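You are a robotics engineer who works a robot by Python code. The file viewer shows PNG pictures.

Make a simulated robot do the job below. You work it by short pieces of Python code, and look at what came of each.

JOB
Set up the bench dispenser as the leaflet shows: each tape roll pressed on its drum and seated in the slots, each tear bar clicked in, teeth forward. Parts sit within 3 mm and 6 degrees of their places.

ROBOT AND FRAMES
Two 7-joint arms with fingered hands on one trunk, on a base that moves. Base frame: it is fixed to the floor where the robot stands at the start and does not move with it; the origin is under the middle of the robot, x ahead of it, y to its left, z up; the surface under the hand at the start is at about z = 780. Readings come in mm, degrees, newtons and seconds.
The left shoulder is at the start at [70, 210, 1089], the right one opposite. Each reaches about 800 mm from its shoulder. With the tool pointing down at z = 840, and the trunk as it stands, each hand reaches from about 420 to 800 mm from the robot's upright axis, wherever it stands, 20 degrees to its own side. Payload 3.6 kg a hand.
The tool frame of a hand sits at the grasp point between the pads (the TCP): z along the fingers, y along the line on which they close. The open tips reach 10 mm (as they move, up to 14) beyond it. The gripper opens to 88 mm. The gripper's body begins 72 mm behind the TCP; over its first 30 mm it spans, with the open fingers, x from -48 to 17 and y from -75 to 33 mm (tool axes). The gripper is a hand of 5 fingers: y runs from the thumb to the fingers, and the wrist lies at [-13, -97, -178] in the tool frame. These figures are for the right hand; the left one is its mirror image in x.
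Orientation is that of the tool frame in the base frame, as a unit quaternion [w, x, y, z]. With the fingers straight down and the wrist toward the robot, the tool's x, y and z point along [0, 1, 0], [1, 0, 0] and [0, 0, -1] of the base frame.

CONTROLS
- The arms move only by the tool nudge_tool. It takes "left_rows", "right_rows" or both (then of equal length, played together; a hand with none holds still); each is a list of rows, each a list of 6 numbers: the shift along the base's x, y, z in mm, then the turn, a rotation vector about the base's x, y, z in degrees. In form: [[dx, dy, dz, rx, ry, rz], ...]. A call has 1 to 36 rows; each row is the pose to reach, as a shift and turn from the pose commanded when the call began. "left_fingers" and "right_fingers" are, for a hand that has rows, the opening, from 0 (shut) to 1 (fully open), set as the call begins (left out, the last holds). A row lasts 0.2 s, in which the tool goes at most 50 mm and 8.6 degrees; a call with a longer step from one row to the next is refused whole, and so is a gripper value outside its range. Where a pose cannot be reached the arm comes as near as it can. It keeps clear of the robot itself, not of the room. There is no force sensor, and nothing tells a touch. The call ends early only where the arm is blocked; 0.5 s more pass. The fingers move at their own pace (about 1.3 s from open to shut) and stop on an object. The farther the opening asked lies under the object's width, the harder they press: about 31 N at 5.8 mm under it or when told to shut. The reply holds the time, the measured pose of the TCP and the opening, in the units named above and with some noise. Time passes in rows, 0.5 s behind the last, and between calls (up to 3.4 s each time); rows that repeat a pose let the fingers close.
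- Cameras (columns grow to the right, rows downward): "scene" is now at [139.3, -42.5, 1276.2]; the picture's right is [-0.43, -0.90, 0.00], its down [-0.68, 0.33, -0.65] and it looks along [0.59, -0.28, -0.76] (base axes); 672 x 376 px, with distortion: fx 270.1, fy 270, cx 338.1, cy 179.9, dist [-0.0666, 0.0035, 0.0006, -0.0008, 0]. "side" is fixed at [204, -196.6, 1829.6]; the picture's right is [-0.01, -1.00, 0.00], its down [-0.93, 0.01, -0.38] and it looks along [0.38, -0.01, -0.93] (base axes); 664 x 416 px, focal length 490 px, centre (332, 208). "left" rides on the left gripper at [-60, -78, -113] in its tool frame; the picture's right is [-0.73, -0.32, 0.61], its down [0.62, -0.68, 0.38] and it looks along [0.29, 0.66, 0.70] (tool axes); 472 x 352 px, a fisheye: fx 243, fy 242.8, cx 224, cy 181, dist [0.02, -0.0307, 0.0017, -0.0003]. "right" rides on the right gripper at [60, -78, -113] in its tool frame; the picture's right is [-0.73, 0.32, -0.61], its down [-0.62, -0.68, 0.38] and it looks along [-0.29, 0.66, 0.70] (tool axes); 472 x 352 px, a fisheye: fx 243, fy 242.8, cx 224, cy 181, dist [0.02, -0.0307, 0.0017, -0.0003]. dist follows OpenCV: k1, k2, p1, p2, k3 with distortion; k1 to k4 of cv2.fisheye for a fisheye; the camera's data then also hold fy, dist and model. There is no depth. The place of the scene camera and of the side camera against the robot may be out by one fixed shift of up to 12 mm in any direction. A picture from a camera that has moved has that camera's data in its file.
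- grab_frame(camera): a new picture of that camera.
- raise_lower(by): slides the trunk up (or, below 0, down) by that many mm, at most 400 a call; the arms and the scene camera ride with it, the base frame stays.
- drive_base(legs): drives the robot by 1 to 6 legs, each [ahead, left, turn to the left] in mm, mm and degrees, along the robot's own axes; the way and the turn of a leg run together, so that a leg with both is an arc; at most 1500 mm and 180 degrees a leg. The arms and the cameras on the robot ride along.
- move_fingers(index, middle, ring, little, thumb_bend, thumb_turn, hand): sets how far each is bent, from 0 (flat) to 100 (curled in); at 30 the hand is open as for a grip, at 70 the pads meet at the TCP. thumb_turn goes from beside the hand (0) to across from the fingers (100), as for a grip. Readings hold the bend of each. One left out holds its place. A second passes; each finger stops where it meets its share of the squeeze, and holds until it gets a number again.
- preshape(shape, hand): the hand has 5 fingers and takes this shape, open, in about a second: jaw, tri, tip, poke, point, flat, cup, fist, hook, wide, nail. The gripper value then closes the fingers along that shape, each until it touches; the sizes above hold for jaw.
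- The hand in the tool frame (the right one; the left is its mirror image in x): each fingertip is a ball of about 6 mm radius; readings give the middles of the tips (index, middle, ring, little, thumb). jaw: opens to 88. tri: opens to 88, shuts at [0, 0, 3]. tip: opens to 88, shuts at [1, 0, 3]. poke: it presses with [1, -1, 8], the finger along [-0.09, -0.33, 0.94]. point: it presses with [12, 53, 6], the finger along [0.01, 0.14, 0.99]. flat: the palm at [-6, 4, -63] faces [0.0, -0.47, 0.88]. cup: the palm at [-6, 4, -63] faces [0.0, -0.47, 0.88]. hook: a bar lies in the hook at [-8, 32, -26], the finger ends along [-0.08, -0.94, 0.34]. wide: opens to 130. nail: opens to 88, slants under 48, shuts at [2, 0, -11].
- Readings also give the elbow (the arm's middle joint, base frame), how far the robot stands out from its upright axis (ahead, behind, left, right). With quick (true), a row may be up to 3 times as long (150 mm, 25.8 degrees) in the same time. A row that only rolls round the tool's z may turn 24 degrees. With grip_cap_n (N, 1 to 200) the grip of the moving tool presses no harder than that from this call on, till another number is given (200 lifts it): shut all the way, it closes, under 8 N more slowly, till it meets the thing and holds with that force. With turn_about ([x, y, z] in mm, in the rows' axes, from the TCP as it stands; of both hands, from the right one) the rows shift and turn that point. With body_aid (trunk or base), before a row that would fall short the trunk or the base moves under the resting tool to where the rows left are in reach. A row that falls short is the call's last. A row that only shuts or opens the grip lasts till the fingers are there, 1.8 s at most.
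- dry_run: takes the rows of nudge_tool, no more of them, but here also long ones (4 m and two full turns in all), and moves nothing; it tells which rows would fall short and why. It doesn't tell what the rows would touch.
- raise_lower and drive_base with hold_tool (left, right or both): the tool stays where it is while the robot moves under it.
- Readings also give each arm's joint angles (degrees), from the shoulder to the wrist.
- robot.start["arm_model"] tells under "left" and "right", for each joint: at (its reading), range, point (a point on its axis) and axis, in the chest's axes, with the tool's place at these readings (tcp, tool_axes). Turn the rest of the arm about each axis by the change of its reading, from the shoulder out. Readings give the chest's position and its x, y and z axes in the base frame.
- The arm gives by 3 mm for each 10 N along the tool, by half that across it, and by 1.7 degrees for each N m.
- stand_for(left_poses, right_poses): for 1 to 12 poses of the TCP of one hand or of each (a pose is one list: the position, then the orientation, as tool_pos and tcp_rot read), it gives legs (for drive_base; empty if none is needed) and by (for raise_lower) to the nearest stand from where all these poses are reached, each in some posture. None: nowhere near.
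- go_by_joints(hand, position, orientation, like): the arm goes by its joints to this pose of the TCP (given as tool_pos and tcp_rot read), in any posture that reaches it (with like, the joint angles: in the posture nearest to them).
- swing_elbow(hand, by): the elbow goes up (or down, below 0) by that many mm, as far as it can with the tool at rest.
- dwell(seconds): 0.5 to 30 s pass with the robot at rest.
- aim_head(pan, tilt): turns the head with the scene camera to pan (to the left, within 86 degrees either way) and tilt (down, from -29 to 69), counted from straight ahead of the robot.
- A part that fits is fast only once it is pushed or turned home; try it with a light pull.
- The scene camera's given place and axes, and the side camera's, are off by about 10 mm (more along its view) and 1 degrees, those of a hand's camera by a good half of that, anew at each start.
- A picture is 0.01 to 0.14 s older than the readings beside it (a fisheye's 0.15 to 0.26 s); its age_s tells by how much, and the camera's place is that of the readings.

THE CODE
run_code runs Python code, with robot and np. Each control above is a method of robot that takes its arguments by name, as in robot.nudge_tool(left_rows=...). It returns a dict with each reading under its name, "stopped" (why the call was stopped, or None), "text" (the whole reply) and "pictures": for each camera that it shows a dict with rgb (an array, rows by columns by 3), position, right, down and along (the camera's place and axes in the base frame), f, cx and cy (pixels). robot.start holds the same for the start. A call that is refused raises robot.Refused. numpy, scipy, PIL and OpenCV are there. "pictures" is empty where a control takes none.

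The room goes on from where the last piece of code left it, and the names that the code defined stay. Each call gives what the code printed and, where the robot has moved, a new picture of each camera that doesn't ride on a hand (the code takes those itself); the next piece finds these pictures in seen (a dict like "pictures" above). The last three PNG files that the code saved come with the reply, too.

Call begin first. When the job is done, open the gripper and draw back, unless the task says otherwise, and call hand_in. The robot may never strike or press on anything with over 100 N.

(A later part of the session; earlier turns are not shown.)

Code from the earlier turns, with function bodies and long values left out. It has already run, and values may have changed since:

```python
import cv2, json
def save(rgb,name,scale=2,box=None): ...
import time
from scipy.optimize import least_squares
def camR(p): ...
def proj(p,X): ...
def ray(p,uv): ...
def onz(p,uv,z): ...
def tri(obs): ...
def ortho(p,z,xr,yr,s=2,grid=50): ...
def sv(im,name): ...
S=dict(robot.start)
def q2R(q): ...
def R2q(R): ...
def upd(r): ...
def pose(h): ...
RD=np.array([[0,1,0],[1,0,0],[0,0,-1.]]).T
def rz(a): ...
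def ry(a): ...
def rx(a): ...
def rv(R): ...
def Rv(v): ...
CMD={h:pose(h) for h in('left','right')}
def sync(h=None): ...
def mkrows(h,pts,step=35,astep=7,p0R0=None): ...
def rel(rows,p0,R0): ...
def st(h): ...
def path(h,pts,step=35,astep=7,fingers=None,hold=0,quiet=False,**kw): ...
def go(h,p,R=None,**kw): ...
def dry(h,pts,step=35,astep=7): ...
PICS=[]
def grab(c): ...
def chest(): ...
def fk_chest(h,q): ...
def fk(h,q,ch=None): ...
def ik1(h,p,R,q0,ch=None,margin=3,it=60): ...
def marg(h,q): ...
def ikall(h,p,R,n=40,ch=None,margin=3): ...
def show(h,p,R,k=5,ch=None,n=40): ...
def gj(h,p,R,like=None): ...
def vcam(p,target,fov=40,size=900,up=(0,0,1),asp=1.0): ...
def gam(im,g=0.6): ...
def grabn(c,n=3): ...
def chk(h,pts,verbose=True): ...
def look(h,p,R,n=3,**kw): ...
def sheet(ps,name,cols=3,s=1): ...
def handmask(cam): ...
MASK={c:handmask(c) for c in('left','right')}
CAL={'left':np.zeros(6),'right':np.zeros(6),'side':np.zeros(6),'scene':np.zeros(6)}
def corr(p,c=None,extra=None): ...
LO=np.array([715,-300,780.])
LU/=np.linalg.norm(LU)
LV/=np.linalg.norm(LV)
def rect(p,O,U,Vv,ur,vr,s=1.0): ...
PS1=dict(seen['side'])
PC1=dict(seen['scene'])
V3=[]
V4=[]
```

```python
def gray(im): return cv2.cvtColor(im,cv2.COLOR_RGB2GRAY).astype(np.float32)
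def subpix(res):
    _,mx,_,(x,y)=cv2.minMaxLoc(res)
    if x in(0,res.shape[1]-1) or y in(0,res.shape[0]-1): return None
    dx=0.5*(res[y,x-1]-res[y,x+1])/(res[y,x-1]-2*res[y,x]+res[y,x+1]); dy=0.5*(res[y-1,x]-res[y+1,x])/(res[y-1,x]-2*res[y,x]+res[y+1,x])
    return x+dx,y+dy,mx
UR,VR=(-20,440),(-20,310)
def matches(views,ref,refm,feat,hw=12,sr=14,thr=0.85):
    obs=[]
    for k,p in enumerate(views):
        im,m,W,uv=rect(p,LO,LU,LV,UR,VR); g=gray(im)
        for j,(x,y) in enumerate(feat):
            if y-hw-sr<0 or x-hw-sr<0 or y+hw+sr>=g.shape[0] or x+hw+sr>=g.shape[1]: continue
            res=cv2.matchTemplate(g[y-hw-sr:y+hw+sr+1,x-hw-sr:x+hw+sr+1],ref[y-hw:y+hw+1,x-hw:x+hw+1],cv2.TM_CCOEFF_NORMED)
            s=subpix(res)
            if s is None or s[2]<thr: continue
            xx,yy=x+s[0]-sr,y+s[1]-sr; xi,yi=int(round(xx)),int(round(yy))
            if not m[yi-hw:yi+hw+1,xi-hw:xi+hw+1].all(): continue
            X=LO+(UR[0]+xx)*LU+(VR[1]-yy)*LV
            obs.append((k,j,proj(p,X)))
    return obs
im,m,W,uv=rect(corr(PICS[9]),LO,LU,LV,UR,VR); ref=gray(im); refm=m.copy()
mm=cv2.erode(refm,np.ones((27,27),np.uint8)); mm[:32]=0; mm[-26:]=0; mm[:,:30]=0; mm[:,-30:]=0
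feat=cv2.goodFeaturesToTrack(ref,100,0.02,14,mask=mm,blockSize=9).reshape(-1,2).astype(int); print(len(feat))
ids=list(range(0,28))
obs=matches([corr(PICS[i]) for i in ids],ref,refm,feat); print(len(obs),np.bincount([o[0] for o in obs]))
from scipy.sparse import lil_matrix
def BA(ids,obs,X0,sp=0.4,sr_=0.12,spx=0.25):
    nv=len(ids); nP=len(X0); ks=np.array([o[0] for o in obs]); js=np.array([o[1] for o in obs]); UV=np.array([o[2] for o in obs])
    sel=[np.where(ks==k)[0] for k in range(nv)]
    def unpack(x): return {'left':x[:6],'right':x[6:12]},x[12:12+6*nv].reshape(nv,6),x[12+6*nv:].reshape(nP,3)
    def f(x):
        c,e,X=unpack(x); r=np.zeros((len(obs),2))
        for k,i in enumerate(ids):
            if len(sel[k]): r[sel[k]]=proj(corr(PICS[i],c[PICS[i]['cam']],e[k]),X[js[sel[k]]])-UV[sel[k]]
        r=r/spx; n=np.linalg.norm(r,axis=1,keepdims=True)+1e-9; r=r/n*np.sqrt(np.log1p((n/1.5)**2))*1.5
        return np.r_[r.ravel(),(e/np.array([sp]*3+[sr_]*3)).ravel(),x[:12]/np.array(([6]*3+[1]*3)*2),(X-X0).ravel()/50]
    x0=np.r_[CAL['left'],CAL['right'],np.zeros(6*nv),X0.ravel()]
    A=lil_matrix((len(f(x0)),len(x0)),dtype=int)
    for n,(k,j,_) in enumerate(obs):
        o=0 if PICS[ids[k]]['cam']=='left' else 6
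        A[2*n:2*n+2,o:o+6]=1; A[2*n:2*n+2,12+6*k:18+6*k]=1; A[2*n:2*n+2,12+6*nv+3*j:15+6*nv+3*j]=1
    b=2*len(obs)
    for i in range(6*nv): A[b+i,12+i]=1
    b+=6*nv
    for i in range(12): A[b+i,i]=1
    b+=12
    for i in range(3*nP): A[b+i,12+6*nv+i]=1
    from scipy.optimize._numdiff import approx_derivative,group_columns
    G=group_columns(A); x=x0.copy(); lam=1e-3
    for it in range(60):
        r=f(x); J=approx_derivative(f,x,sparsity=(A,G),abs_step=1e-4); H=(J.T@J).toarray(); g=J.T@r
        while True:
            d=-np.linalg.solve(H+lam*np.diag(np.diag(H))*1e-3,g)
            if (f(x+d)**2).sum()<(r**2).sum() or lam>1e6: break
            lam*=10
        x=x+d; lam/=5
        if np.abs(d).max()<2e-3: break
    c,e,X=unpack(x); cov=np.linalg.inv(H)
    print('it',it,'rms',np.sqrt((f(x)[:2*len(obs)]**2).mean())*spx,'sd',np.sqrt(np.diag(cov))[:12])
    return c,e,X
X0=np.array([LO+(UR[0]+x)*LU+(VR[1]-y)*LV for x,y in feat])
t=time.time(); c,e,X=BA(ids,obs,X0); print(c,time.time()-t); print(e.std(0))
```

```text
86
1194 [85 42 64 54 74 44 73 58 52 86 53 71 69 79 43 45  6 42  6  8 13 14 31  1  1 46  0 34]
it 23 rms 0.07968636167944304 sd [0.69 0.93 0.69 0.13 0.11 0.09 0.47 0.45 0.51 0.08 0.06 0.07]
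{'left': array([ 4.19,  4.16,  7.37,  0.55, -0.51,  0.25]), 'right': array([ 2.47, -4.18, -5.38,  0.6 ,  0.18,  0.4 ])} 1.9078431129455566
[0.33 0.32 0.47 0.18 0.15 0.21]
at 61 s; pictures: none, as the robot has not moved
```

```python
def fitplane(X):
    global LO,LU,LV
    m=X.mean(0); n=np.linalg.svd(X-m)[2][2]; print('plane rms',((X-m)@n).std(),n)
    LO=LO-n*((LO-m)@n); LU=np.cross(n,[0,0,1.]); LU/=np.linalg.norm(LU); LU*=np.sign(-LU[1]); LV=np.cross(n,LU); LV*=np.sign(LV[2])
for it in range(2):
    CAL.update(c); fitplane(X); EX={i:e[k] for k,i in enumerate(ids)}
    views=[corr(PICS[i],None,EX[i]) for i in ids]
    acc=0;w=0
    for p in views[:16]:
        im,m,W,uv=rect(p,LO,LU,LV,UR,VR); m=cv2.erode(m,np.ones((7,7),np.uint8)); g=gray(im)
        ww=cv2.GaussianBlur(m.astype(np.float32),(0,0),5)*m
        acc=acc+g*ww; w=w+ww
    ref=(acc/np.maximum(w,1e-3)).astype(np.float32)
    mm=np.zeros(ref.shape,np.uint8); mm[34:-26,34:-34]=1
    feat=cv2.goodFeaturesToTrack(ref,130,0.02,14,mask=mm,blockSize=9).reshape(-1,2).astype(int)
    obs=matches(views,ref,None,feat,sr=10 if it else 14); print(len(obs),np.bincount([o[0] for o in obs]))
    X0=np.array([LO+(UR[0]+x)*LU+(VR[1]-y)*LV for x,y in feat])
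    c,e,X=BA(ids,obs,X0,sp=0.5,sr_=0.17,spx=0.15); print(c); print(e.std(0))
CAL.update(c); fitplane(X); EX={i:e[k] for k,i in enumerate(ids)}; print(LO,LU,LV)
print(e)
L=[]
for i in range(6):
    upd(robot.dwell(seconds=0.5)); L.append(np.r_[pose('left')[0],rv(pose('left')[1]@CMD['left'][1].T),pose('right')[0],S['robot x, y, heading']])
print(np.array(L))
```

```text
plane rms 0.15852211241909733 [ 0.83 -0.24 -0.5 ]
1719 [95 75 67 47 81 85 74 49 51 73 66 73 89 76 40 42 10 31  6 42 72 83 82 81 55 64 45 65]
it 16 rms 0.05293956426578047 sd [0.46 0.51 0.51 0.09 0.09 0.08 0.41 0.36 0.48 0.08 0.07 0.07]
{'left': array([ 3.24,  4.24,  8.76,  0.56, -0.48,  0.38]), 'right': array([ 2.62, -4.82, -5.03,  0.54,  0.21,  0.42])}
[0.44 0.48 0.68 0.22 0.16 0.24]
plane rms 0.16034471285849516 [-0.83  0.24  0.5 ]
1703 [95 73 67 47 80 83 73 48 52 73 66 72 86 73 39 42 10 31  6 42 72 81 82 83 53 64 45 65]
it 14 rms 0.04730619282719904 sd [0.46 0.5  0.51 0.09 0.09 0.08 0.41 0.36 0.48 0.07 0.07 0.07]
{'left': array([ 3.22,  4.22,  8.72,  0.55, -0.46,  0.36]), 'right': array([ 2.64, -4.82, -5.03,  0.54,  0.21,  0.41])}
[0.43 0.48 0.7  0.22 0.16 0.24]
plane rms 0.13005972779120242 [-0.83  0.24  0.5 ]
[ 708.7  -298.2   783.78] [-0.28 -0.96  0.  ] [ 0.48 -0.14  0.87]
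[[ 0.2   0.38  0.82 -0.1   0.02 -0.06]
 [-0.07  0.78 -0.31 -0.14 -0.31 -0.02]
 [-0.73 -0.22  0.51 -0.08  0.04  0.01]
 [ 0.94 -0.96  0.69  0.    0.09 -0.06]
 [-0.23  0.3  -0.85  0.16 -0.18 -0.28]
 [ 0.26 -0.78  0.74  0.54  0.3   0.02]
 [ 0.51  0.16  0.28 -0.32  0.12  0.26]
 [ 0.06 -0.35  0.57 -0.23 -0.05  0.22]
 [ 0.52 -0.3  -0.03 -0.06 -0.05  0.  ]
 [-0.26  0.68  0.12  0.15  0.07 -0.73]
 [ 0.05 -0.12 -1.38  0.14 -0.14  0.1 ]
 [ 0.47  0.47  1.05 -0.27  0.07 -0.1 ]
 [ 0.18 -0.03 -0.78  0.27  0.21  0.05]
 [-0.42  0.1  -0.66 -0.06 -0.04  0.33]
 [-0.89 -0.33  0.01 -0.08 -0.2  -0.13]
 [-0.14  0.01 -0.81  0.29  0.34  0.31]
 [-0.26 -0.07  0.09 -0.09 -0.17 -0.2 ]
 [ 0.31 -0.15  0.27  0.15  0.02 -0.02]
 [-0.49  0.4  -0.35 -0.26 -0.14  0.3 ]
 [ 0.54 -0.74  1.15 -0.06 -0.05  0.13]
 [ 0.14 -0.83 -0.02 -0.12  0.23  0.06]
 [ 0.54 -0.29  1.03 -0.11  0.18  0.17]
 [-0.11 -0.07 -0.78  0.36  0.12  0.08]
 [ 0.18  0.34 -0.49 -0.14  0.04  0.09]
 [-0.04  0.35 -0.12 -0.23 -0.12 -0.31]
 [ 0.05  0.91 -0.96  0.49 -0.14  0.24]
 [-0.61  0.65 -0.68 -0.04 -0.03  0.13]
 [-0.66 -0.3   0.95 -0.13 -0.24 -0.57]]
[[ 681.3   -48.8   928.7     0.01   -0.08   -0.08  400.3  -561.1  1020.1     1.1    -3.1    -0.1 ]
 [ 681.4   -48.6   928.7     0.01   -0.08   -0.08  400.2  -561.2  1020.      1.1    -3.1    -0.1 ]
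 [ 681.4   -48.6   928.7     0.01   -0.08   -0.08  400.2  -561.2  1020.      1.1    -3.1    -0.1 ]
 [ 681.4   -48.7   928.7     0.01   -0.08   -0.08  400.2  -561.2  1020.      1.1    -3.1    -0.1 ]
 [ 681.4   -48.7   928.7     0.01   -0.08   -0.08  400.2  -561.2  1020.      1.1    -3.1    -0.1 ]
 [ 681.4   -48.7   928.7     0.01   -0.08   -0.08  400.2  -561.2  1020.      1.1    -3.1    -0.1 ]]
at 65 s; pictures: scene, side
```

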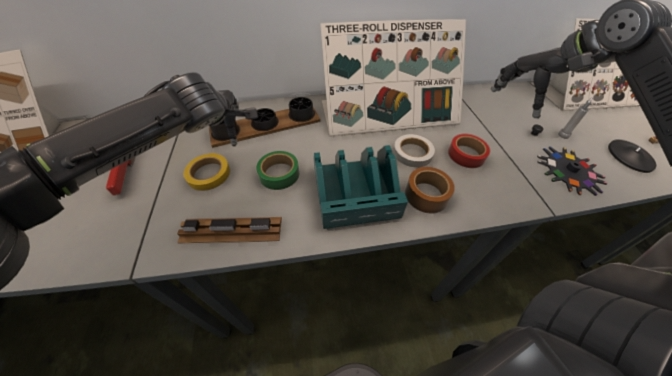

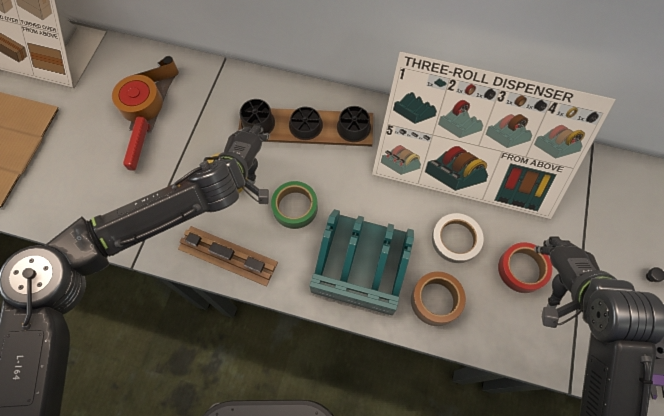

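```python
LX=X.copy(); LREF=ref.copy(); LFEAT=feat.copy()
def regleaf(p,sp=0.5,sr_=0.17,verbose=True):
    q=corr(p); ob=matches([q],LREF,None,LFEAT,sr=10)
    js=[o[1] for o in ob]; UV=np.array([o[2] for o in ob])
    if len(js)<6: return None
    r=least_squares(lambda e: np.r_[((proj(corr(p,None,e),LX[js])-UV)/0.15).ravel(),e/np.array([sp]*3+[sr_]*3)],np.zeros(6),loss='soft_l1',f_scale=2)
    if verbose: print(p.get('id'),len(js),r.x,'pre',(proj(q,LX[js])-UV).mean(0),'rms',np.sqrt(((proj(corr(p,None,r.x),LX[js])-UV)**2).mean()))
    return r.x
for p,R in [((600,-200,980),rz(-50)@RD),((560,-240,960),rz(-45)@rx(-20)@RD),((540,-180,950),rz(-60)@ry(15)@RD)]:
    go('left',p,R,hold=2,quiet=True); a=grabn('left',1); regleaf(a); st('left')
    upd(robot.dwell(seconds=1.0)); a=grabn('left',1); regleaf(a); st('left')
    upd(robot.dwell(seconds=1.0)); a=grabn('left',1); regleaf(a); st('left')
```

```text
34 73 [ 0.16  0.53  0.57 -0.1   0.05  0.  ] pre [0.31 0.85] rms 0.08457540128960515
left pos [ 601.4 -199.1  982.2] err [1.4 0.9 2.2] rerr [-0.   -0.   -0.12] gap 87.5 J [ 94. -14. -82.  42.  84. -60.   7.] t 66.7
35 75 [ 0.49 -0.16  0.48 -0.09  0.02  0.02] pre [0.41 0.41] rms 0.08533108826183879
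left pos [ 601.5 -198.9  982.3] err [1.5 1.1 2.3] rerr [-0.   -0.    0.13] gap 87.5 J [ 94. -14. -82.  42.  84. -60.   7.] t 67.7
36 75 [ 0.51 -0.17  0.53 -0.09  0.02  0.02] pre [0.41 0.41] rms 0.07438028074965254
left pos [ 601.5 -198.9  982.3] err [1.5 1.1 2.3] rerr [-0.   -0.    0.13] gap 87.5 J [ 94. -14. -82.  42.  84. -60.   7.] t 68.7
37 82 [-0.41 -0.73 -0.94 -0.28 -0.1   0.39] pre [0.17 0.45] rms 0.10072899316389478
left pos [ 560.  -238.2  961.4] err [0.  1.8 1.4] rerr [-0.02 -0.06  0.12] gap 87.5 J [ 89. -12. -82.  46.  92. -54.  18.] t 69.9
38 83 [ 0.06 -0.55 -1.08  0.03  0.04  0.01] pre [ 0.16 -0.69] rms 0.07405302851114356
left pos [ 560.  -238.2  961.4] err [0.  1.8 1.4] rerr [-0.14 -0.11  0.04] gap 87.5 J [ 89. -12. -82.  46.  92. -54.  18.] t 70.9
39 83 [ 0.05 -0.48 -0.87  0.04  0.04  0.02] pre [ 0.18 -0.65] rms 0.08757672883493356
left pos [ 560.  -238.2  961.4] err [0.  1.8 1.4] rerr [-0.14 -0.11  0.04] gap 87.5 J [ 89. -12. -82.  46.  92. -54.  18.] t 71.9
40 61 [-0.48 -0.7   0.75  0.3   0.   -1.22] pre [-2.76  0.97] rms 0.1437192274535324
left pos [ 540.9 -179.9  950.2] err [0.9 0.1 0.2] rerr [-0.27  0.07  0.06] gap 87.5 J [ 94. -13. -88.  49.  92. -71.   2.] t 73.5
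41 61 [ 0.48 -0.08  1.03 -0.18  0.15  0.04] pre [1.21 0.84] rms 0.0935087744983077
left pos [ 540.6 -179.4  950.4] err [0.6 0.6 0.4] rerr [-0.16  0.09  0.06] gap 87.5 J [ 94. -13. -88.  49.  92. -71.   2.] t 74.5
42 61 [ 0.4   0.17  0.79 -0.21  0.14  0.  ] pre [0.99 1.1 ] rms 0.08385570398488924
left pos [ 540.6 -179.4  950.4] err [0.6 0.6 0.4] rerr [-0.16  0.09  0.06] gap 87.5 J [ 94. -13. -88.  49.  92. -71.   2.] t 75.5
at 75 s; pictures: scene, side
```

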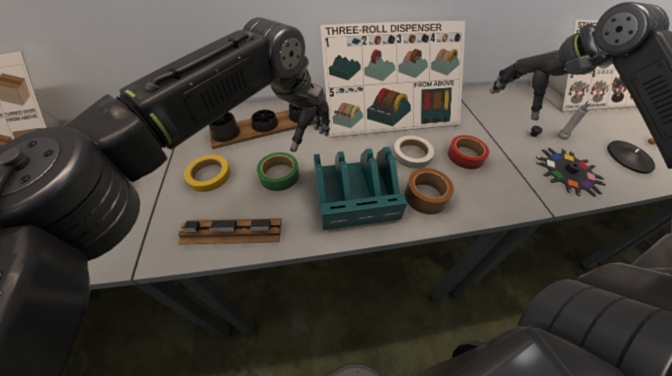

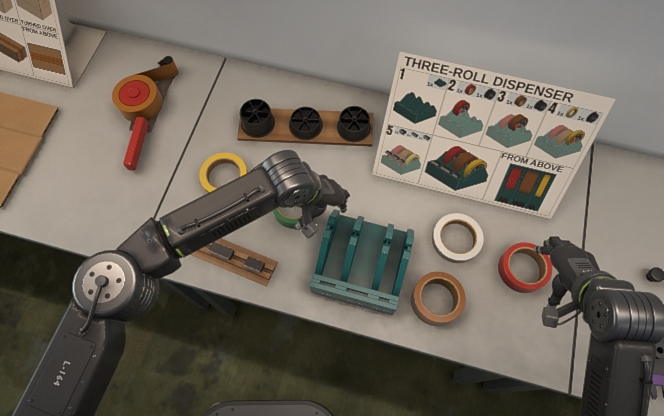

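```python
def rest(s=1.2): upd(robot.dwell(seconds=s))
def look(h,p,R,n=3,**kw):
    if not chk(h,[(p,R)],False):
        chk(h,[(p,R)]); return None
    go(h,p,R,quiet=True,**kw); rest(1.5); st(h); return grabn(h,n)
GOOD=[36,39,42]
for p,R in [((480,-180,950),rz(-50)@ry(10)@RD),((560,-220,960),rz(-80)@RD),((600,-260,970),rz(-65)@ry(-15)@RD),((640,-220,950),rz(-30)@ry(-20)@RD),((620,-140,930),rz(-20)@rx(-15)@RD),((560,-120,1000),rz(-55)@rx(10)@ry(-10)@RD),((660,-120,900),rz(-40)@ry(-15)@RD)]:
    a=look('left',p,R)
    if a: GOOD.append(a['id'])
go('left',(520,150,1000),rz(-20)@RD)
gj('right',(460,-520,1000),rz(-10)@RD,like=[-10,115,5,95,100,-50,15])
for p,R in [((600,-440,960),rz(-35)@RD),((520,-400,980),rz(-45)@ry(15)@RD),((500,-380,960),rz(-10)@ry(15)@RD),((470,-320,950),rz(-10)@ry(10)@RD),((520,-290,940),rz(0)@ry(25)@RD),((450,-300,940),rz(10)@ry(25)@RD),((420,-350,930),rz(0)@RD),((500,-480,960),rz(20)@RD),((520,-560,950),rz(35)@ry(-10)@RD),((520,-540,980),rz(10)@rx(20)@RD),((520,-520,920),rz(-10)@rx(-20)@RD),((540,-480,980),rz(-10)@ry(-20)@RD),((480,-620,920),rz(-10)@RD)]:
    a=look('right',p,R)
    if a: GOOD.append(a['id'])
print(GOOD)
```

```text
left pos [ 480.3 -179.1  951.6] err [0.3 0.9 1.6] rerr [-0.06 -0.12  0.03] gap 87.5 J [ 97.  -3. -92.  78.  82. -67.  35.] t 78.0
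left pos [ 560.9 -218.   960.8] err [0.9 2.  0.8] rerr [-0.01  0.11  0.1 ] gap 87.5 J [ 91. -16. -83.  37. 103. -62. -31.] t 81.2
left pos [ 599.7 -259.1  971. ] err [-0.3  0.9  1. ] rerr [-0.09  0.13  0.02] gap 87.5 J [ 89. -17. -83.  37.  96. -43. -17.] t 84.7
left pos [ 638.8 -217.1  952.2] err [-1.2  2.9  2.2] rerr [ 0.   -0.14  0.06] gap 87.5 J [ 89. -10. -93.  56.  47. -45.  56.] t 88.3
left pos [ 620.3 -135.7  930.4] err [0.3 4.3 0.4] rerr [ 0.14 -0.02  0.04] gap 87.5 J [ 86.   2. -84.  62.  68. -57.  50.] t 91.9
left pos [ 559.2 -118.2 1001.3] err [-0.8  1.8  1.3] rerr [-0.28  0.02 -0.06] gap 87.5 J [ 95.  14. -87.  89.  68. -54.  25.] t 95.5
left pos [ 658.7 -117.   899.2] err [-1.3  3.  -0.8] rerr [-0.03  0.13  0.01] gap 87.5 J [ 82.   6. -87.  63.  60. -39.  28.] t 98.5
["left joints allow a turn about the tool's z of: [90.0, -100.0]"]
left pos [ 520.6  150.8 1001.6] err [0.6 0.8 1.6] rerr [-0.09 -0.07 -0.11] gap 87.5 J [ 94.  54. -82. 115.  72. -72.  45.] t 101.2
right pos [ 460.9 -520.5 1000.2] err [ 0.9 -0.5  0.2] rerr [ 0.07 -0.09  0.18] gap 87.8 J [-37.  84.  54. 101.  78. -71.  16.] t 103.7
right pos [ 599.3 -440.   959.6] err [-0.7  0.  -0.4] rerr [0.1  0.05 0.18] gap 87.8 J [-54. 123.  41.  86.  76. -56.  68.] t 106.9
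right pos [ 519.3 -401.2  978.2] err [-0.7 -1.2 -1.8] rerr [-0.22  0.05 -0.02] gap 87.8 J [-39. 122.  33.  97.  91. -70.  74.] t 109.7
right pos [ 499.5 -380.   959.9] err [-0.5  0.  -0.1] rerr [-0.01  0.18 -0.15] gap 87.8 J [-39. 114.  34. 103.  92. -62.  41.] t 112.8
right pos [ 470.  -320.8  950.2] err [ 0.  -0.8  0.2] rerr [-0.03  0.1   0.23] gap 87.8 J [-35. 113.  32. 120.  80. -61.  59.] t 115.9
right pos [ 519.9 -289.3  938.7] err [-0.1  0.7 -1.3] rerr [0.02 0.15 0.08] gap 87.8 J [-52. 132.  41.  95. 107. -61.  35.] t 118.6
right pos [ 452.  -301.1  939.3] err [ 2.  -1.1 -0.7] rerr [0.06 0.1  0.04] gap 87.8 J [-42. 120.  36. 111. 101. -63.  30.] t 121.4
right pos [ 419.1 -349.2  930.8] err [-0.9  0.8  0.8] rerr [-0.08  0.08 -0.08] gap 87.8 J [-28.  81.  33. 133.  64. -70.  40.] t 124.3
right pos [ 500.3 -481.8  959.3] err [ 0.3 -1.8 -0.7] rerr [ 0.16  0.03 -0.3 ] gap 87.8 J [-29.  98.  28.  90. 109. -53. -21.] t 127.4
right pos [ 519.8 -561.   949.9] err [-0.2 -1.  -0.1] rerr [0.03 0.14 0.03] gap 87.8 J [-56. 106.  39.  55. 154. -61. -75.] t 130.4
right pos [ 519.9 -540.9  981. ] err [-0.1 -0.9  1. ] rerr [-0.    0.28  0.09] gap 87.8 J [-48. 111.  31.  56. 150. -63. -38.] t 134.4
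right pos [ 520.5 -519.   921.6] err [0.5 1.  1.6] rerr [0.05 0.08 0.18] gap 87.8 J [-30. 130.  -5.  98.  69. -29.  54.] t 137.9
right pos [ 540.2 -480.6  981.6] err [ 0.2 -0.6  1.6] rerr [ 0.14  0.21 -0.03] gap 87.8 J [ -7. 111.  -9. 106.  54. -23.  64.] t 141.7
right pos [ 479.5 -620.3  920.2] err [-0.5 -0.3  0.2] rerr [0.09 0.07 0.18] gap 87.8 J [-40. 139. -36.  75.  49.  31.  98.] t 144.9
[36, 39, 42, 43, 44, 45, 46, 47, 48, 49, 50, 51, 52, 53, 54, 55, 56, 57, 58, 59, 60, 61, 62]
at 145 s; pictures: scene, side
```

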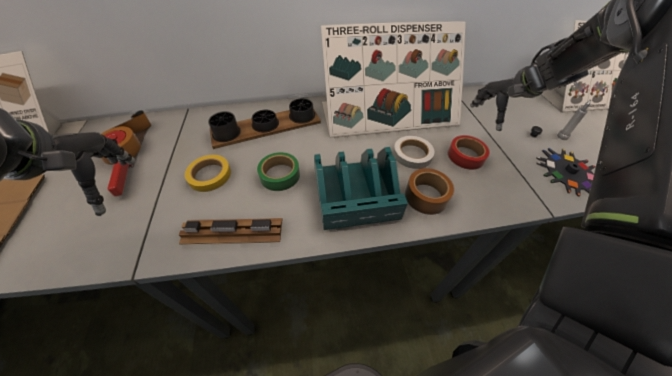

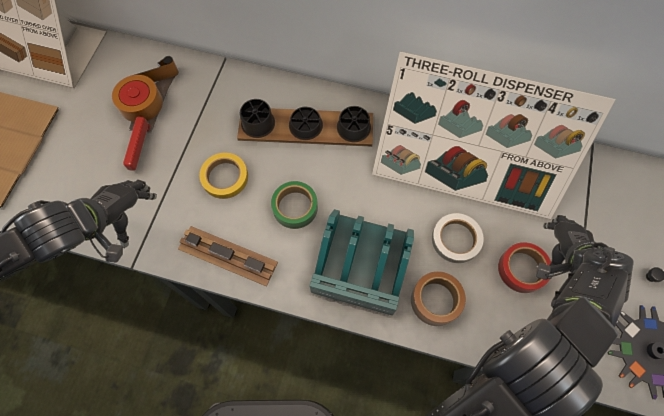

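```python
ids=list(GOOD)
views=[corr(PICS[i]) for i in ids]
obs=matches(views,LREF,None,LFEAT,sr=10); print(len(obs),np.bincount([o[0] for o in obs]))
c,e,X=BA(ids,obs,LX,sp=0.3,sr_=0.06,spx=0.12); print(c); print(e.std(0)); print(np.abs(e).max(0)); print((X-LX).mean(0))
CAL.update(c); LX=X.copy(); EX={i:e[k] for k,i in enumerate(ids)}
def C(i): return corr(PICS[i],None,EX.get(i))
for i in list(range(28))+[34,35,37,38,40,41]:
    r=regleaf(PICS[i],sp=0.7,sr_=0.3,verbose=False)
    if r is not None: EX[i]=r
```

```text
1479 [ 75  83  61  63  53  81  78  40 104  36  72  81  73  71  39  41  63  49  53  75  57  71  60]
it 21 rms 0.06251610812084414 sd [0.29 0.34 0.32 0.04 0.04 0.04 0.28 0.26 0.3  0.04 0.04 0.04]
{'left': array([ 3.45,  4.22,  8.47,  0.64, -0.29,  0.42]), 'right': array([ 3.18, -4.63, -6.41,  0.25,  0.22,  0.39])}
[0.26 0.34 0.41 0.06 0.05 0.05]
[0.5  0.75 1.09 0.12 0.11 0.1 ]
[-1.11 -1.1   0.84]
at 145 s; pictures: none, as the robot has not moved
```

```python
fitplane_keep=(LO.copy(),LU.copy(),LV.copy())
def zoom(p,box,s=5,g=0.7,step=10):
    x0,y0,x1,y1=box; im=cv2.resize(gam(p['rgb'],g)[y0:y1,x0:x1],None,fx=s,fy=s,interpolation=cv2.INTER_CUBIC)
    for x in range(-(-x0//step)*step,x1,step):
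        c=int((x-x0+0.5)*s); cv2.line(im,(c,0),(c,6),(255,0,255),1)
        if x%(2*step)==0: cv2.putText(im,str(x),(c-12,18),0,0.4,(255,0,255),1)
    for y in range(-(-y0//step)*step,y1,step):
        c=int((y-y0+0.5)*s); cv2.line(im,(0,c),(6,c),(255,0,255),1)
        if y%(2*step)==0: cv2.putText(im,str(y),(8,c+4),0,0.4,(255,0,255),1)
    return im
def unz(box,s,xy): return (box[0]+xy[0]/s-0.5+0.5/s, box[1]+xy[1]/s-0.5+0.5/s)
sv(zoom(C(54),(0,100,260,352),4),'a.png')
sv(zoom(C(42),(200,30,460,282),4),'b.png')
sv(zoom(C(57),(0,20,200,220),5),'c.png')
```

```text
at 145 s; pictures: a.png, b.png, c.png
```

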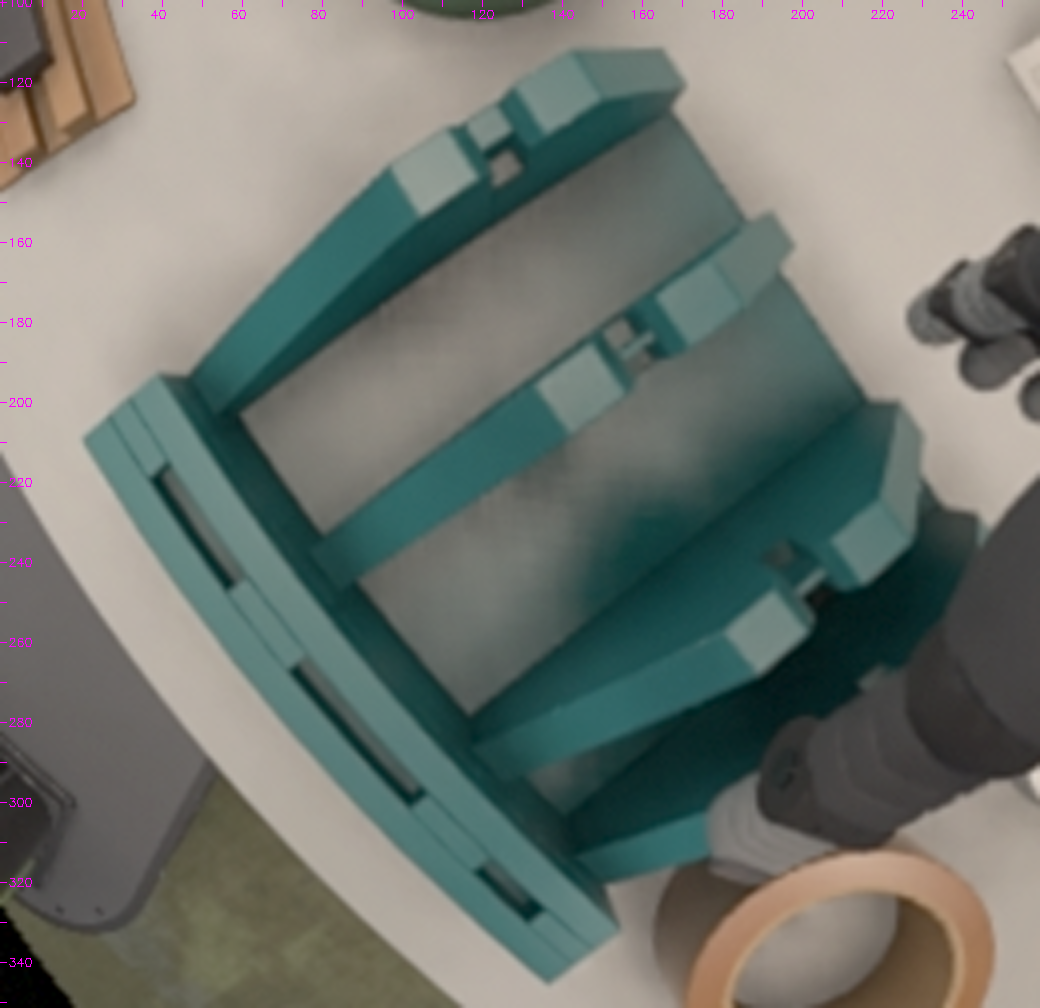

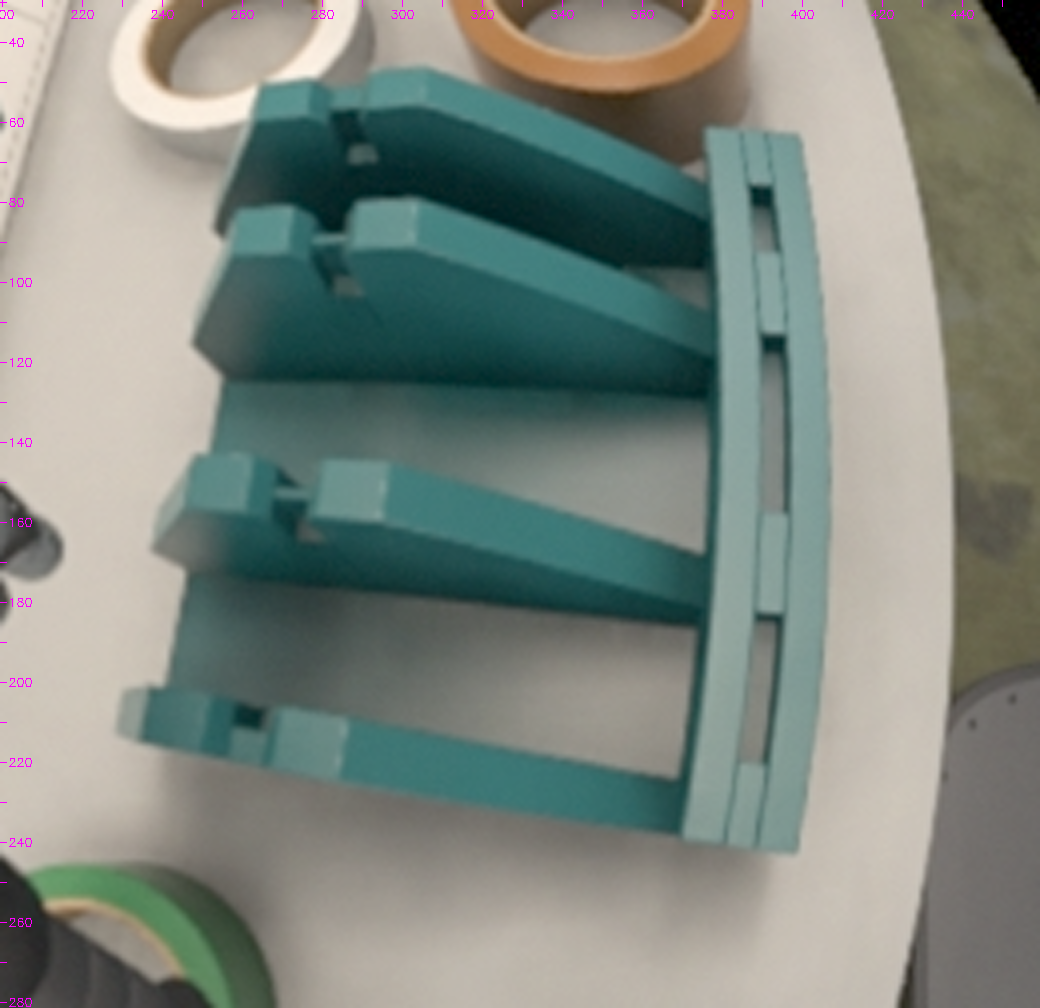

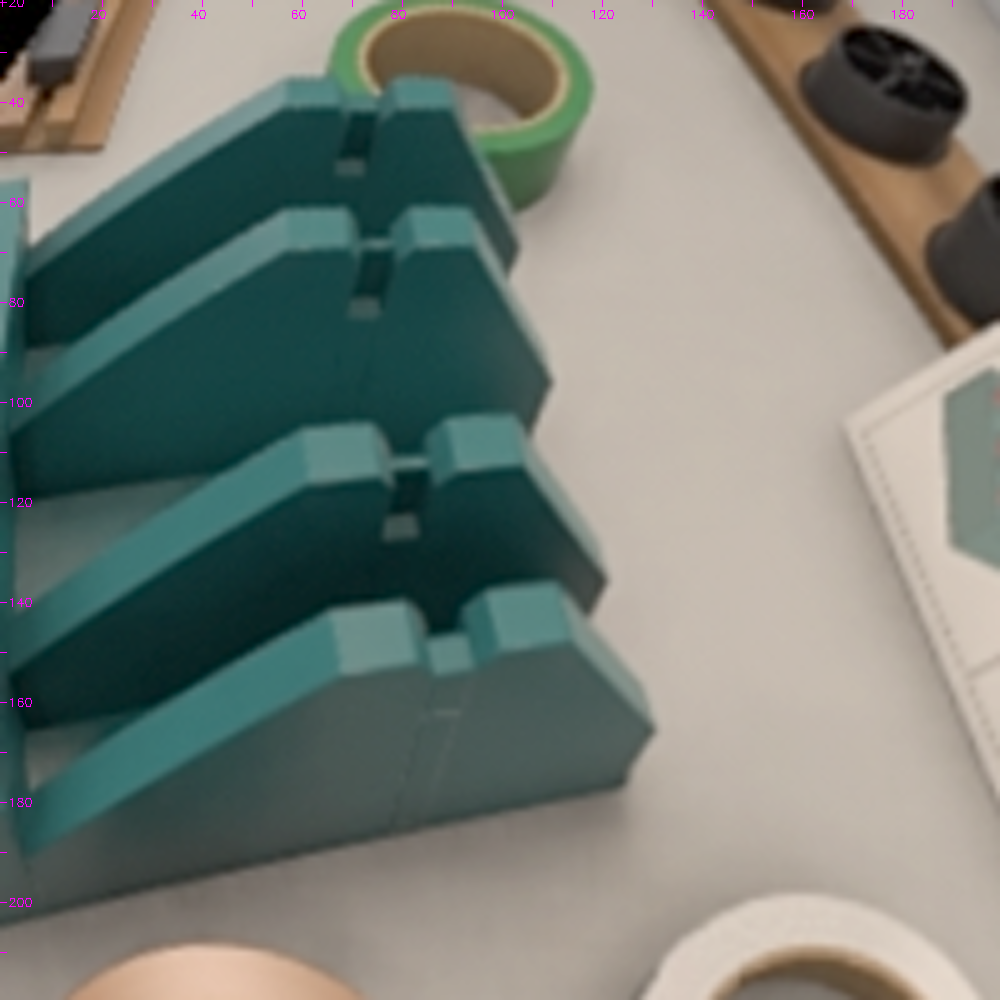

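```python
def uz(box,s,xy): return (box[0]+(xy[0]+0.5)/s-0.5, box[1]+(xy[1]+0.5)/s-0.5)
A=lambda *xy:(C(54),uz((0,100),4,xy)); B=lambda *xy:(C(42),uz((200,30),4,xy)); Cc=lambda *xy:(C(57),uz((0,20),5,xy))
T={}
for n,o in dict(fl=[A(84,439),B(798,852)],bl=[A(162,374),B(682,838)],fr=[A(549,982),B(800,134)],br=[A(620,930),B(706,128)],
  w1l=[A(390,172),B(343,776),Cc(285,80)],w1r=[A(421,217),B(348,718),Cc(283,110)],w2l=[A(534,384),B(385,520),Cc(285,212)],w2r=[A(570,434),B(390,462),Cc(286,249)],
  w3l=[A(724,633),B(416,245),Cc(300,430)],w3r=[A(762,676),B(420,198),Cc(301,484)],w4l=[B(428,105),Cc(328,606)],w4r=[B(428,68),Cc(340,675)],
  w2c=[A(600,335),B(313,516),Cc(346,209)], w2d=[A(651,295),B(248,453-0+0),Cc(415,207)][::2], w2e=[A(707,256),Cc(470,209)], w2f=[A(795,244),Cc(552,383)],
  s1=[A(152,478),B(763,765)],s2=[A(244,579),B(756,614)],s3=[A(289,669),B(787,515)],s4=[A(426,794),B(760,336)]).items():
    X_,r=tri(o); T[n]=X_; print(n,X_,r)
DO=T['fl'].copy(); DU=T['fr']-T['fl']; DU[2]=0; DU/=np.linalg.norm(DU); DW=np.cross([0,0,1.],DU); DO[2]=0
print('yaw',np.degrees(np.arctan2(DW[1],DW[0])))
for n,x in T.items(): print(n,np.array([(x-DO)@DU,(x-DO)@DW,x[2]]))
```

```text
fl [ 426.53 -152.53  837.81] [array([-0.1,  0.4]), array([-0.4,  0.3])]
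bl [ 453.54 -160.14  835.73] [array([ 0., -0.]), array([ 0., -0.])]
fr [ 375.26 -330.87  840.11] [array([-0. ,  0.4]), array([-0.2,  0.3])]
br [ 402.36 -337.41  842.41] [array([ 0. , -0.1]), array([ 0. , -0.1])]
w1l [ 525.16 -182.91  872.66] [array([-0.6, -0.2]), array([-1.5, -0.6]), array([-0.7,  0.4])]
w1r [ 522.31 -194.66  871.78] [array([-0.4, -0.1]), array([-0.5, -0.2]), array([-0.1,  0.1])]
w2l [ 509.67 -235.85  873.06] [array([-0.8,  0.3]), array([-1.4, -0.2]), array([-0.5,  0.3])]
w2r [ 506.1  -248.46  873.26] [array([-0.5,  0.3]), array([-0.9, -0.1]), array([-0.2,  0.2])]
w3l [ 490.23 -301.31  873.94] [array([-1. ,  0.1]), array([-1. , -0.4]), array([-0.2,  0.3])]
w3r [ 486.12 -314.36  873.92] [array([-1.6,  0.4]), array([-0.7, -0.5]), array([0.7, 0.2])]
w4l [ 477.79 -342.07  874.18] [array([-0.9, -0. ]), array([-0.9,  0.3])]
w4r [ 474.24 -355.76  872.98] [array([-0.5, -0. ]), array([-0.5,  0.2])]
w2c [ 525.77 -240.27  873.14] [array([-1.8,  0.8]), array([-1.4, -0.3]), array([0.3, 0.3])]
w2d [ 541.74 -244.79  873.88] [array([ 0.9, -0.5]), array([-0.7,  0. ])]
w2e [ 556.24 -249.11  873.43] [array([ 0.5, -0.3]), array([-0.4,  0. ])]
w2f [ 589.07 -272.17  819.01] [array([-0.1,  0.1]), array([ 0.1, -0. ])]
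s1 [ 432.52 -173.56  838.9 ] [array([ 0. , -0.3]), array([ 0.2, -0.2])]
s2 [ 428.95 -207.11  841.48] [array([ 0. , -0.4]), array([ 0.3, -0.3])]
s3 [ 416.22 -228.42  839.93] [array([-0.,  0.]), array([-0.,  0.])]
s4 [ 409.94 -273.48  841.56] [array([ 0. , -0.4]), array([ 0.3, -0.3])]
yaw -16.039080805008144
fl [  0.     0.   837.81]
bl [ -0.16  28.06 835.73]
fr [185.56   0.   840.11]
br [184.36  27.85 842.41]
w1l [  1.94 103.19 872.66]
w1r [ 14.03 103.69 871.78]
w2l [ 57.1  102.92 873.06]
w2r [ 70.21 102.98 873.26]
w3l [125.38 102.33 873.94]
w3r [139.07 101.98 873.92]
w4l [168.   101.64 874.18]
w4r [182.13 102.   872.98]
w2c [ 56.91 119.62 873.14]
w2d [ 56.84 136.22 873.88]
w2e [ 56.98 151.35 873.43]
w2f [ 70.08 189.27 819.01]
s1 [ 18.55  11.57 838.9 ]
s2 [ 51.78  17.41 841.48]
s3 [ 75.78  11.06 839.93]
s4 [120.83  17.47 841.56]
at 145 s; pictures: none, as the robot has not moved
```

```python
from scipy.ndimage import map_coordinates, gaussian_filter
def prep(p,g=0.6):
    raw=p.get('raw',p)
    if '_f' not in raw: raw['_f']=[gaussian_filter(255*(raw['rgb'][...,k]/255.)**g,0.5) for k in range(3)]
    return raw['_f']
def find_edges(p,Pt,Tn,sr,thr=4,mask=None):
    F=prep(p); uv=proj(p,Pt); t=proj(p,Pt+Tn*0.5)-uv; t/=np.linalg.norm(t,axis=1,keepdims=True)+1e-9; n=np.stack([-t[:,1],t[:,0]],1)
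    s=np.arange(-sr-1,sr+1.01,0.25); Q=uv[:,None,:]+s[None,:,None]*n[:,None,:]
    G=0
    for f in F:
        v=sum(map_coordinates(f,[Q[...,1]+a*t[:,None,1],Q[...,0]+a*t[:,None,0]],order=1,mode='nearest') for a in(-0.7,0,0.7))/3
        G=G+(v[:,4:]-v[:,:-4])**2
    G=np.sqrt(G/3); s=s[2:-2]; G=gaussian_filter(G,(0,1.2))
    pk=np.zeros_like(G); pk[:,1:-1]=G[:,1:-1]*((G[:,1:-1]>=G[:,:-2])&(G[:,1:-1]>G[:,2:]))
    sc_=np.minimum(pk,25)*np.exp(-0.5*(s/(0.7*sr))**2)+1e-3*pk; k=np.clip(sc_.argmax(1),1,len(s)-2); i=np.arange(len(k))
    g0,g1,g2=G[i,k-1],G[i,k],G[i,k+1]; d=np.clip(0.5*(g0-g2)/(g0-2*g1+g2-1e-9),-1,1)
    E=uv+(s[k]+0.25*d)[:,None]*n; H,W=F[0].shape
    ok=(pk[i,k]>thr)&(uv[:,0]>2)&(uv[:,0]<W-3)&(uv[:,1]>2)&(uv[:,1]<H-3)
    mk=mask if mask is not None else p.get('mask',MASK.get(p['cam']))
    if mk is not None: ok&=mk[np.clip(uv[:,1].astype(int),0,H-1),np.clip(uv[:,0].astype(int),0,W-1)]>0
    return E,n,ok
def fit_edges(model,x0,views,free=None,srs=(4,3,2,1.5,1.5),prior=None,verbose=True,thr=4):
    """model(x,p)->(pts,tangents,vis); x0 dict"""
    x=dict(x0); free=free or list(x0)
    for sr in srs:
        D=[]
        for p in views:
            Pt,Tn,vis=model(x,p); E,n,ok=find_edges(p,Pt,Tn,sr,thr); ok&=vis; D.append((E[ok],n[ok],ok))
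        def f(v):
            y=dict(x); y.update(zip(free,v)); r=[]
            for p,(E,n,ok) in zip(views,D): r.append(((proj(p,model(y,p)[0][ok])-E)*n).sum(1))
            r.append(np.array([(y[k]-x0[k])/(prior or {}).get(k,20) for k in free]))
            return np.concatenate(r)
        res=least_squares(f,[x[k] for k in free],loss='cauchy',f_scale=0.5,max_nfev=30,x_scale=1.0,diff_step=None); x.update(zip(free,map(float,res.x)))
    if verbose: print({k:round(x[k],2) for k in free},'n',[len(d[0]) for d in D],'med',round(float(np.median(np.abs(res.fun))),3))
    return x
def seg(a,b,d=2.0,trim=1.0):
    a=np.array(a,float); b=np.array(b,float); L=np.linalg.norm(b-a); t=(b-a)/L
    return a,b,t
def segs(lst):
    P=[];Tn=[]
    for a,b,n in lst:
        a=np.array(a,float); b=np.array(b,float); s=(np.arange(n)+1)/(n+1); P.append(a+s[:,None]*(b-a)); Tn.append(np.tile((b-a)/(np.linalg.norm(b-a)+1e-9),(n,1)))
    return np.vstack(P),np.vstack(Tn)
def Dframe(x):
    R=rz(x['yaw'])@np.array([[0,-1,0],[1,0,0],[0,0,1.]]).T
    return np.array([x['ox'],x['oy'],0]),R
def disp_model(x,p=None):
    L=[]; h0=x['h0']; H=x['H']; W=x['W']; d0=x['d0']
    L+=[((0,0,h0),(W,0,h0),40),((0,d0,h0),(W,d0,h0),40),((0,0,h0),(0,d0,h0),8),((W,0,h0),(W,d0,h0),8)]
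    for i in range(3):
        a,b=x[f'sa{i}'],x[f'sb{i}']
        L+=[((a,x['sw0'],h0),(b,x['sw0'],h0),10),((a,x['sw1'],h0),(b,x['sw1'],h0),10),((a,x['sw0'],h0),(a,x['sw1'],h0),2),((b,x['sw0'],h0),(b,x['sw1'],h0),2)]
    for i in range(4):
        a,b=x[f'ua{i}'],x[f'ub{i}']
        for w0,w1 in((x['wa'],x['wb']),(x['wc'],x['wd'])):
            L+=[((a,w0,H),(a,w1,H),4),((b,w0,H),(b,w1,H),4),((a,w0,H),(b,w0,H),4),((a,w1,H),(b,w1,H),4)]
        for u in(a,b):
            A_=np.array((u,x['wa'],H)); B_=np.array((u,d0,x['hs'])); L.append((A_,A_+0.6*(B_-A_),10))
    P,Tn=segs(L); O,R=Dframe(x); return P@R.T+O,Tn@R.T,np.ones(len(P),bool)
def overlay(p,Pt,box=None,s=4,g=0.7,col=(255,255,0),r=1):
    H,W=p['rgb'].shape[:2]; uv=proj(p,Pt)
    if box is None:
        box=(max(0,int(uv[:,0].min()-15)),max(0,int(uv[:,1].min()-15)),min(W,int(uv[:,0].max()+15)),min(H,int(uv[:,1].max()+15)))
    if s is None: s=max(1,int(700/max(box[2]-box[0],box[3]-box[1])))
    im=zoom(p,box,s,g)
    for u,v in uv:
        if np.isfinite(u) and abs(u)<5000 and abs(v)<5000: cv2.circle(im,(int(round((u-box[0]+0.5)*s-0.5)),int(round((v-box[1]+0.5)*s-0.5))),r,col,-1)
    return im
def tile(ims,name,cols=2):
    h=max(i.shape[0] for i in ims); w=max(i.shape[1] for i in ims)
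    ims=[np.pad(i,((0,h-i.shape[0]),(0,w-i.shape[1]),(0,0))) for i in ims]
    while len(ims)%cols: ims.append(np.zeros_like(ims[0]))
    sv(np.vstack([np.hstack(ims[i:i+cols]) for i in range(0,len(ims),cols)]),name)
DM=dict(ox=426.5,oy=-152.5,yaw=-16.04,W=184.5,d0=28,h0=839.5,H=873.3,hs=825,sw0=11,sw1=17.5,sa0=18.5,sb0=52,sa1=75.5,sb1=121,sa2=143.5,sb2=164,
 ua0=1,ub0=14.5,ua1=57,ub1=70.5,ua2=125.4,ub2=139,ua3=168.5,ub3=182.5,wa=102.8,wb=119.6,wc=136.2,wd=151.3)
dv=[C(i) for i in (36,39,42,43,44,52,53,54,55,56,57)]
DM=fit_edges(disp_model,DM,dv,srs=(3,2,1.5,1.5))
tile([overlay(C(i),disp_model(DM)[0],s=3) for i in (54,42,53,43)],'a.png')
```

```text
{'ox': 428.05, 'oy': -153.03, 'yaw': -16.23, 'W': 182.59, 'd0': 27.68, 'h0': 845.21, 'H': 873.0, 'hs': 818.16, 'sw0': 10.02, 'sw1': 17.96, 'sa0': 18.57, 'sb0': 51.54, 'sa1': 74.49, 'sb1': 119.8, 'sa2': 142.86, 'sb2': 163.99, 'ua0': 0.2, 'ub0': 13.85, 'ua1': 56.07, 'ub1': 70.0, 'ua2': 124.48, 'ub2': 138.88, 'ua3': 168.5, 'ub3': 182.56, 'wa': 101.21, 'wb': 116.91, 'wc': 134.0, 'wd': 150.11} n [230, 297, 371, 352, 368, 309, 368, 325, 307, 350, 201] med 0.331
at 145 s; pictures: a.png
```

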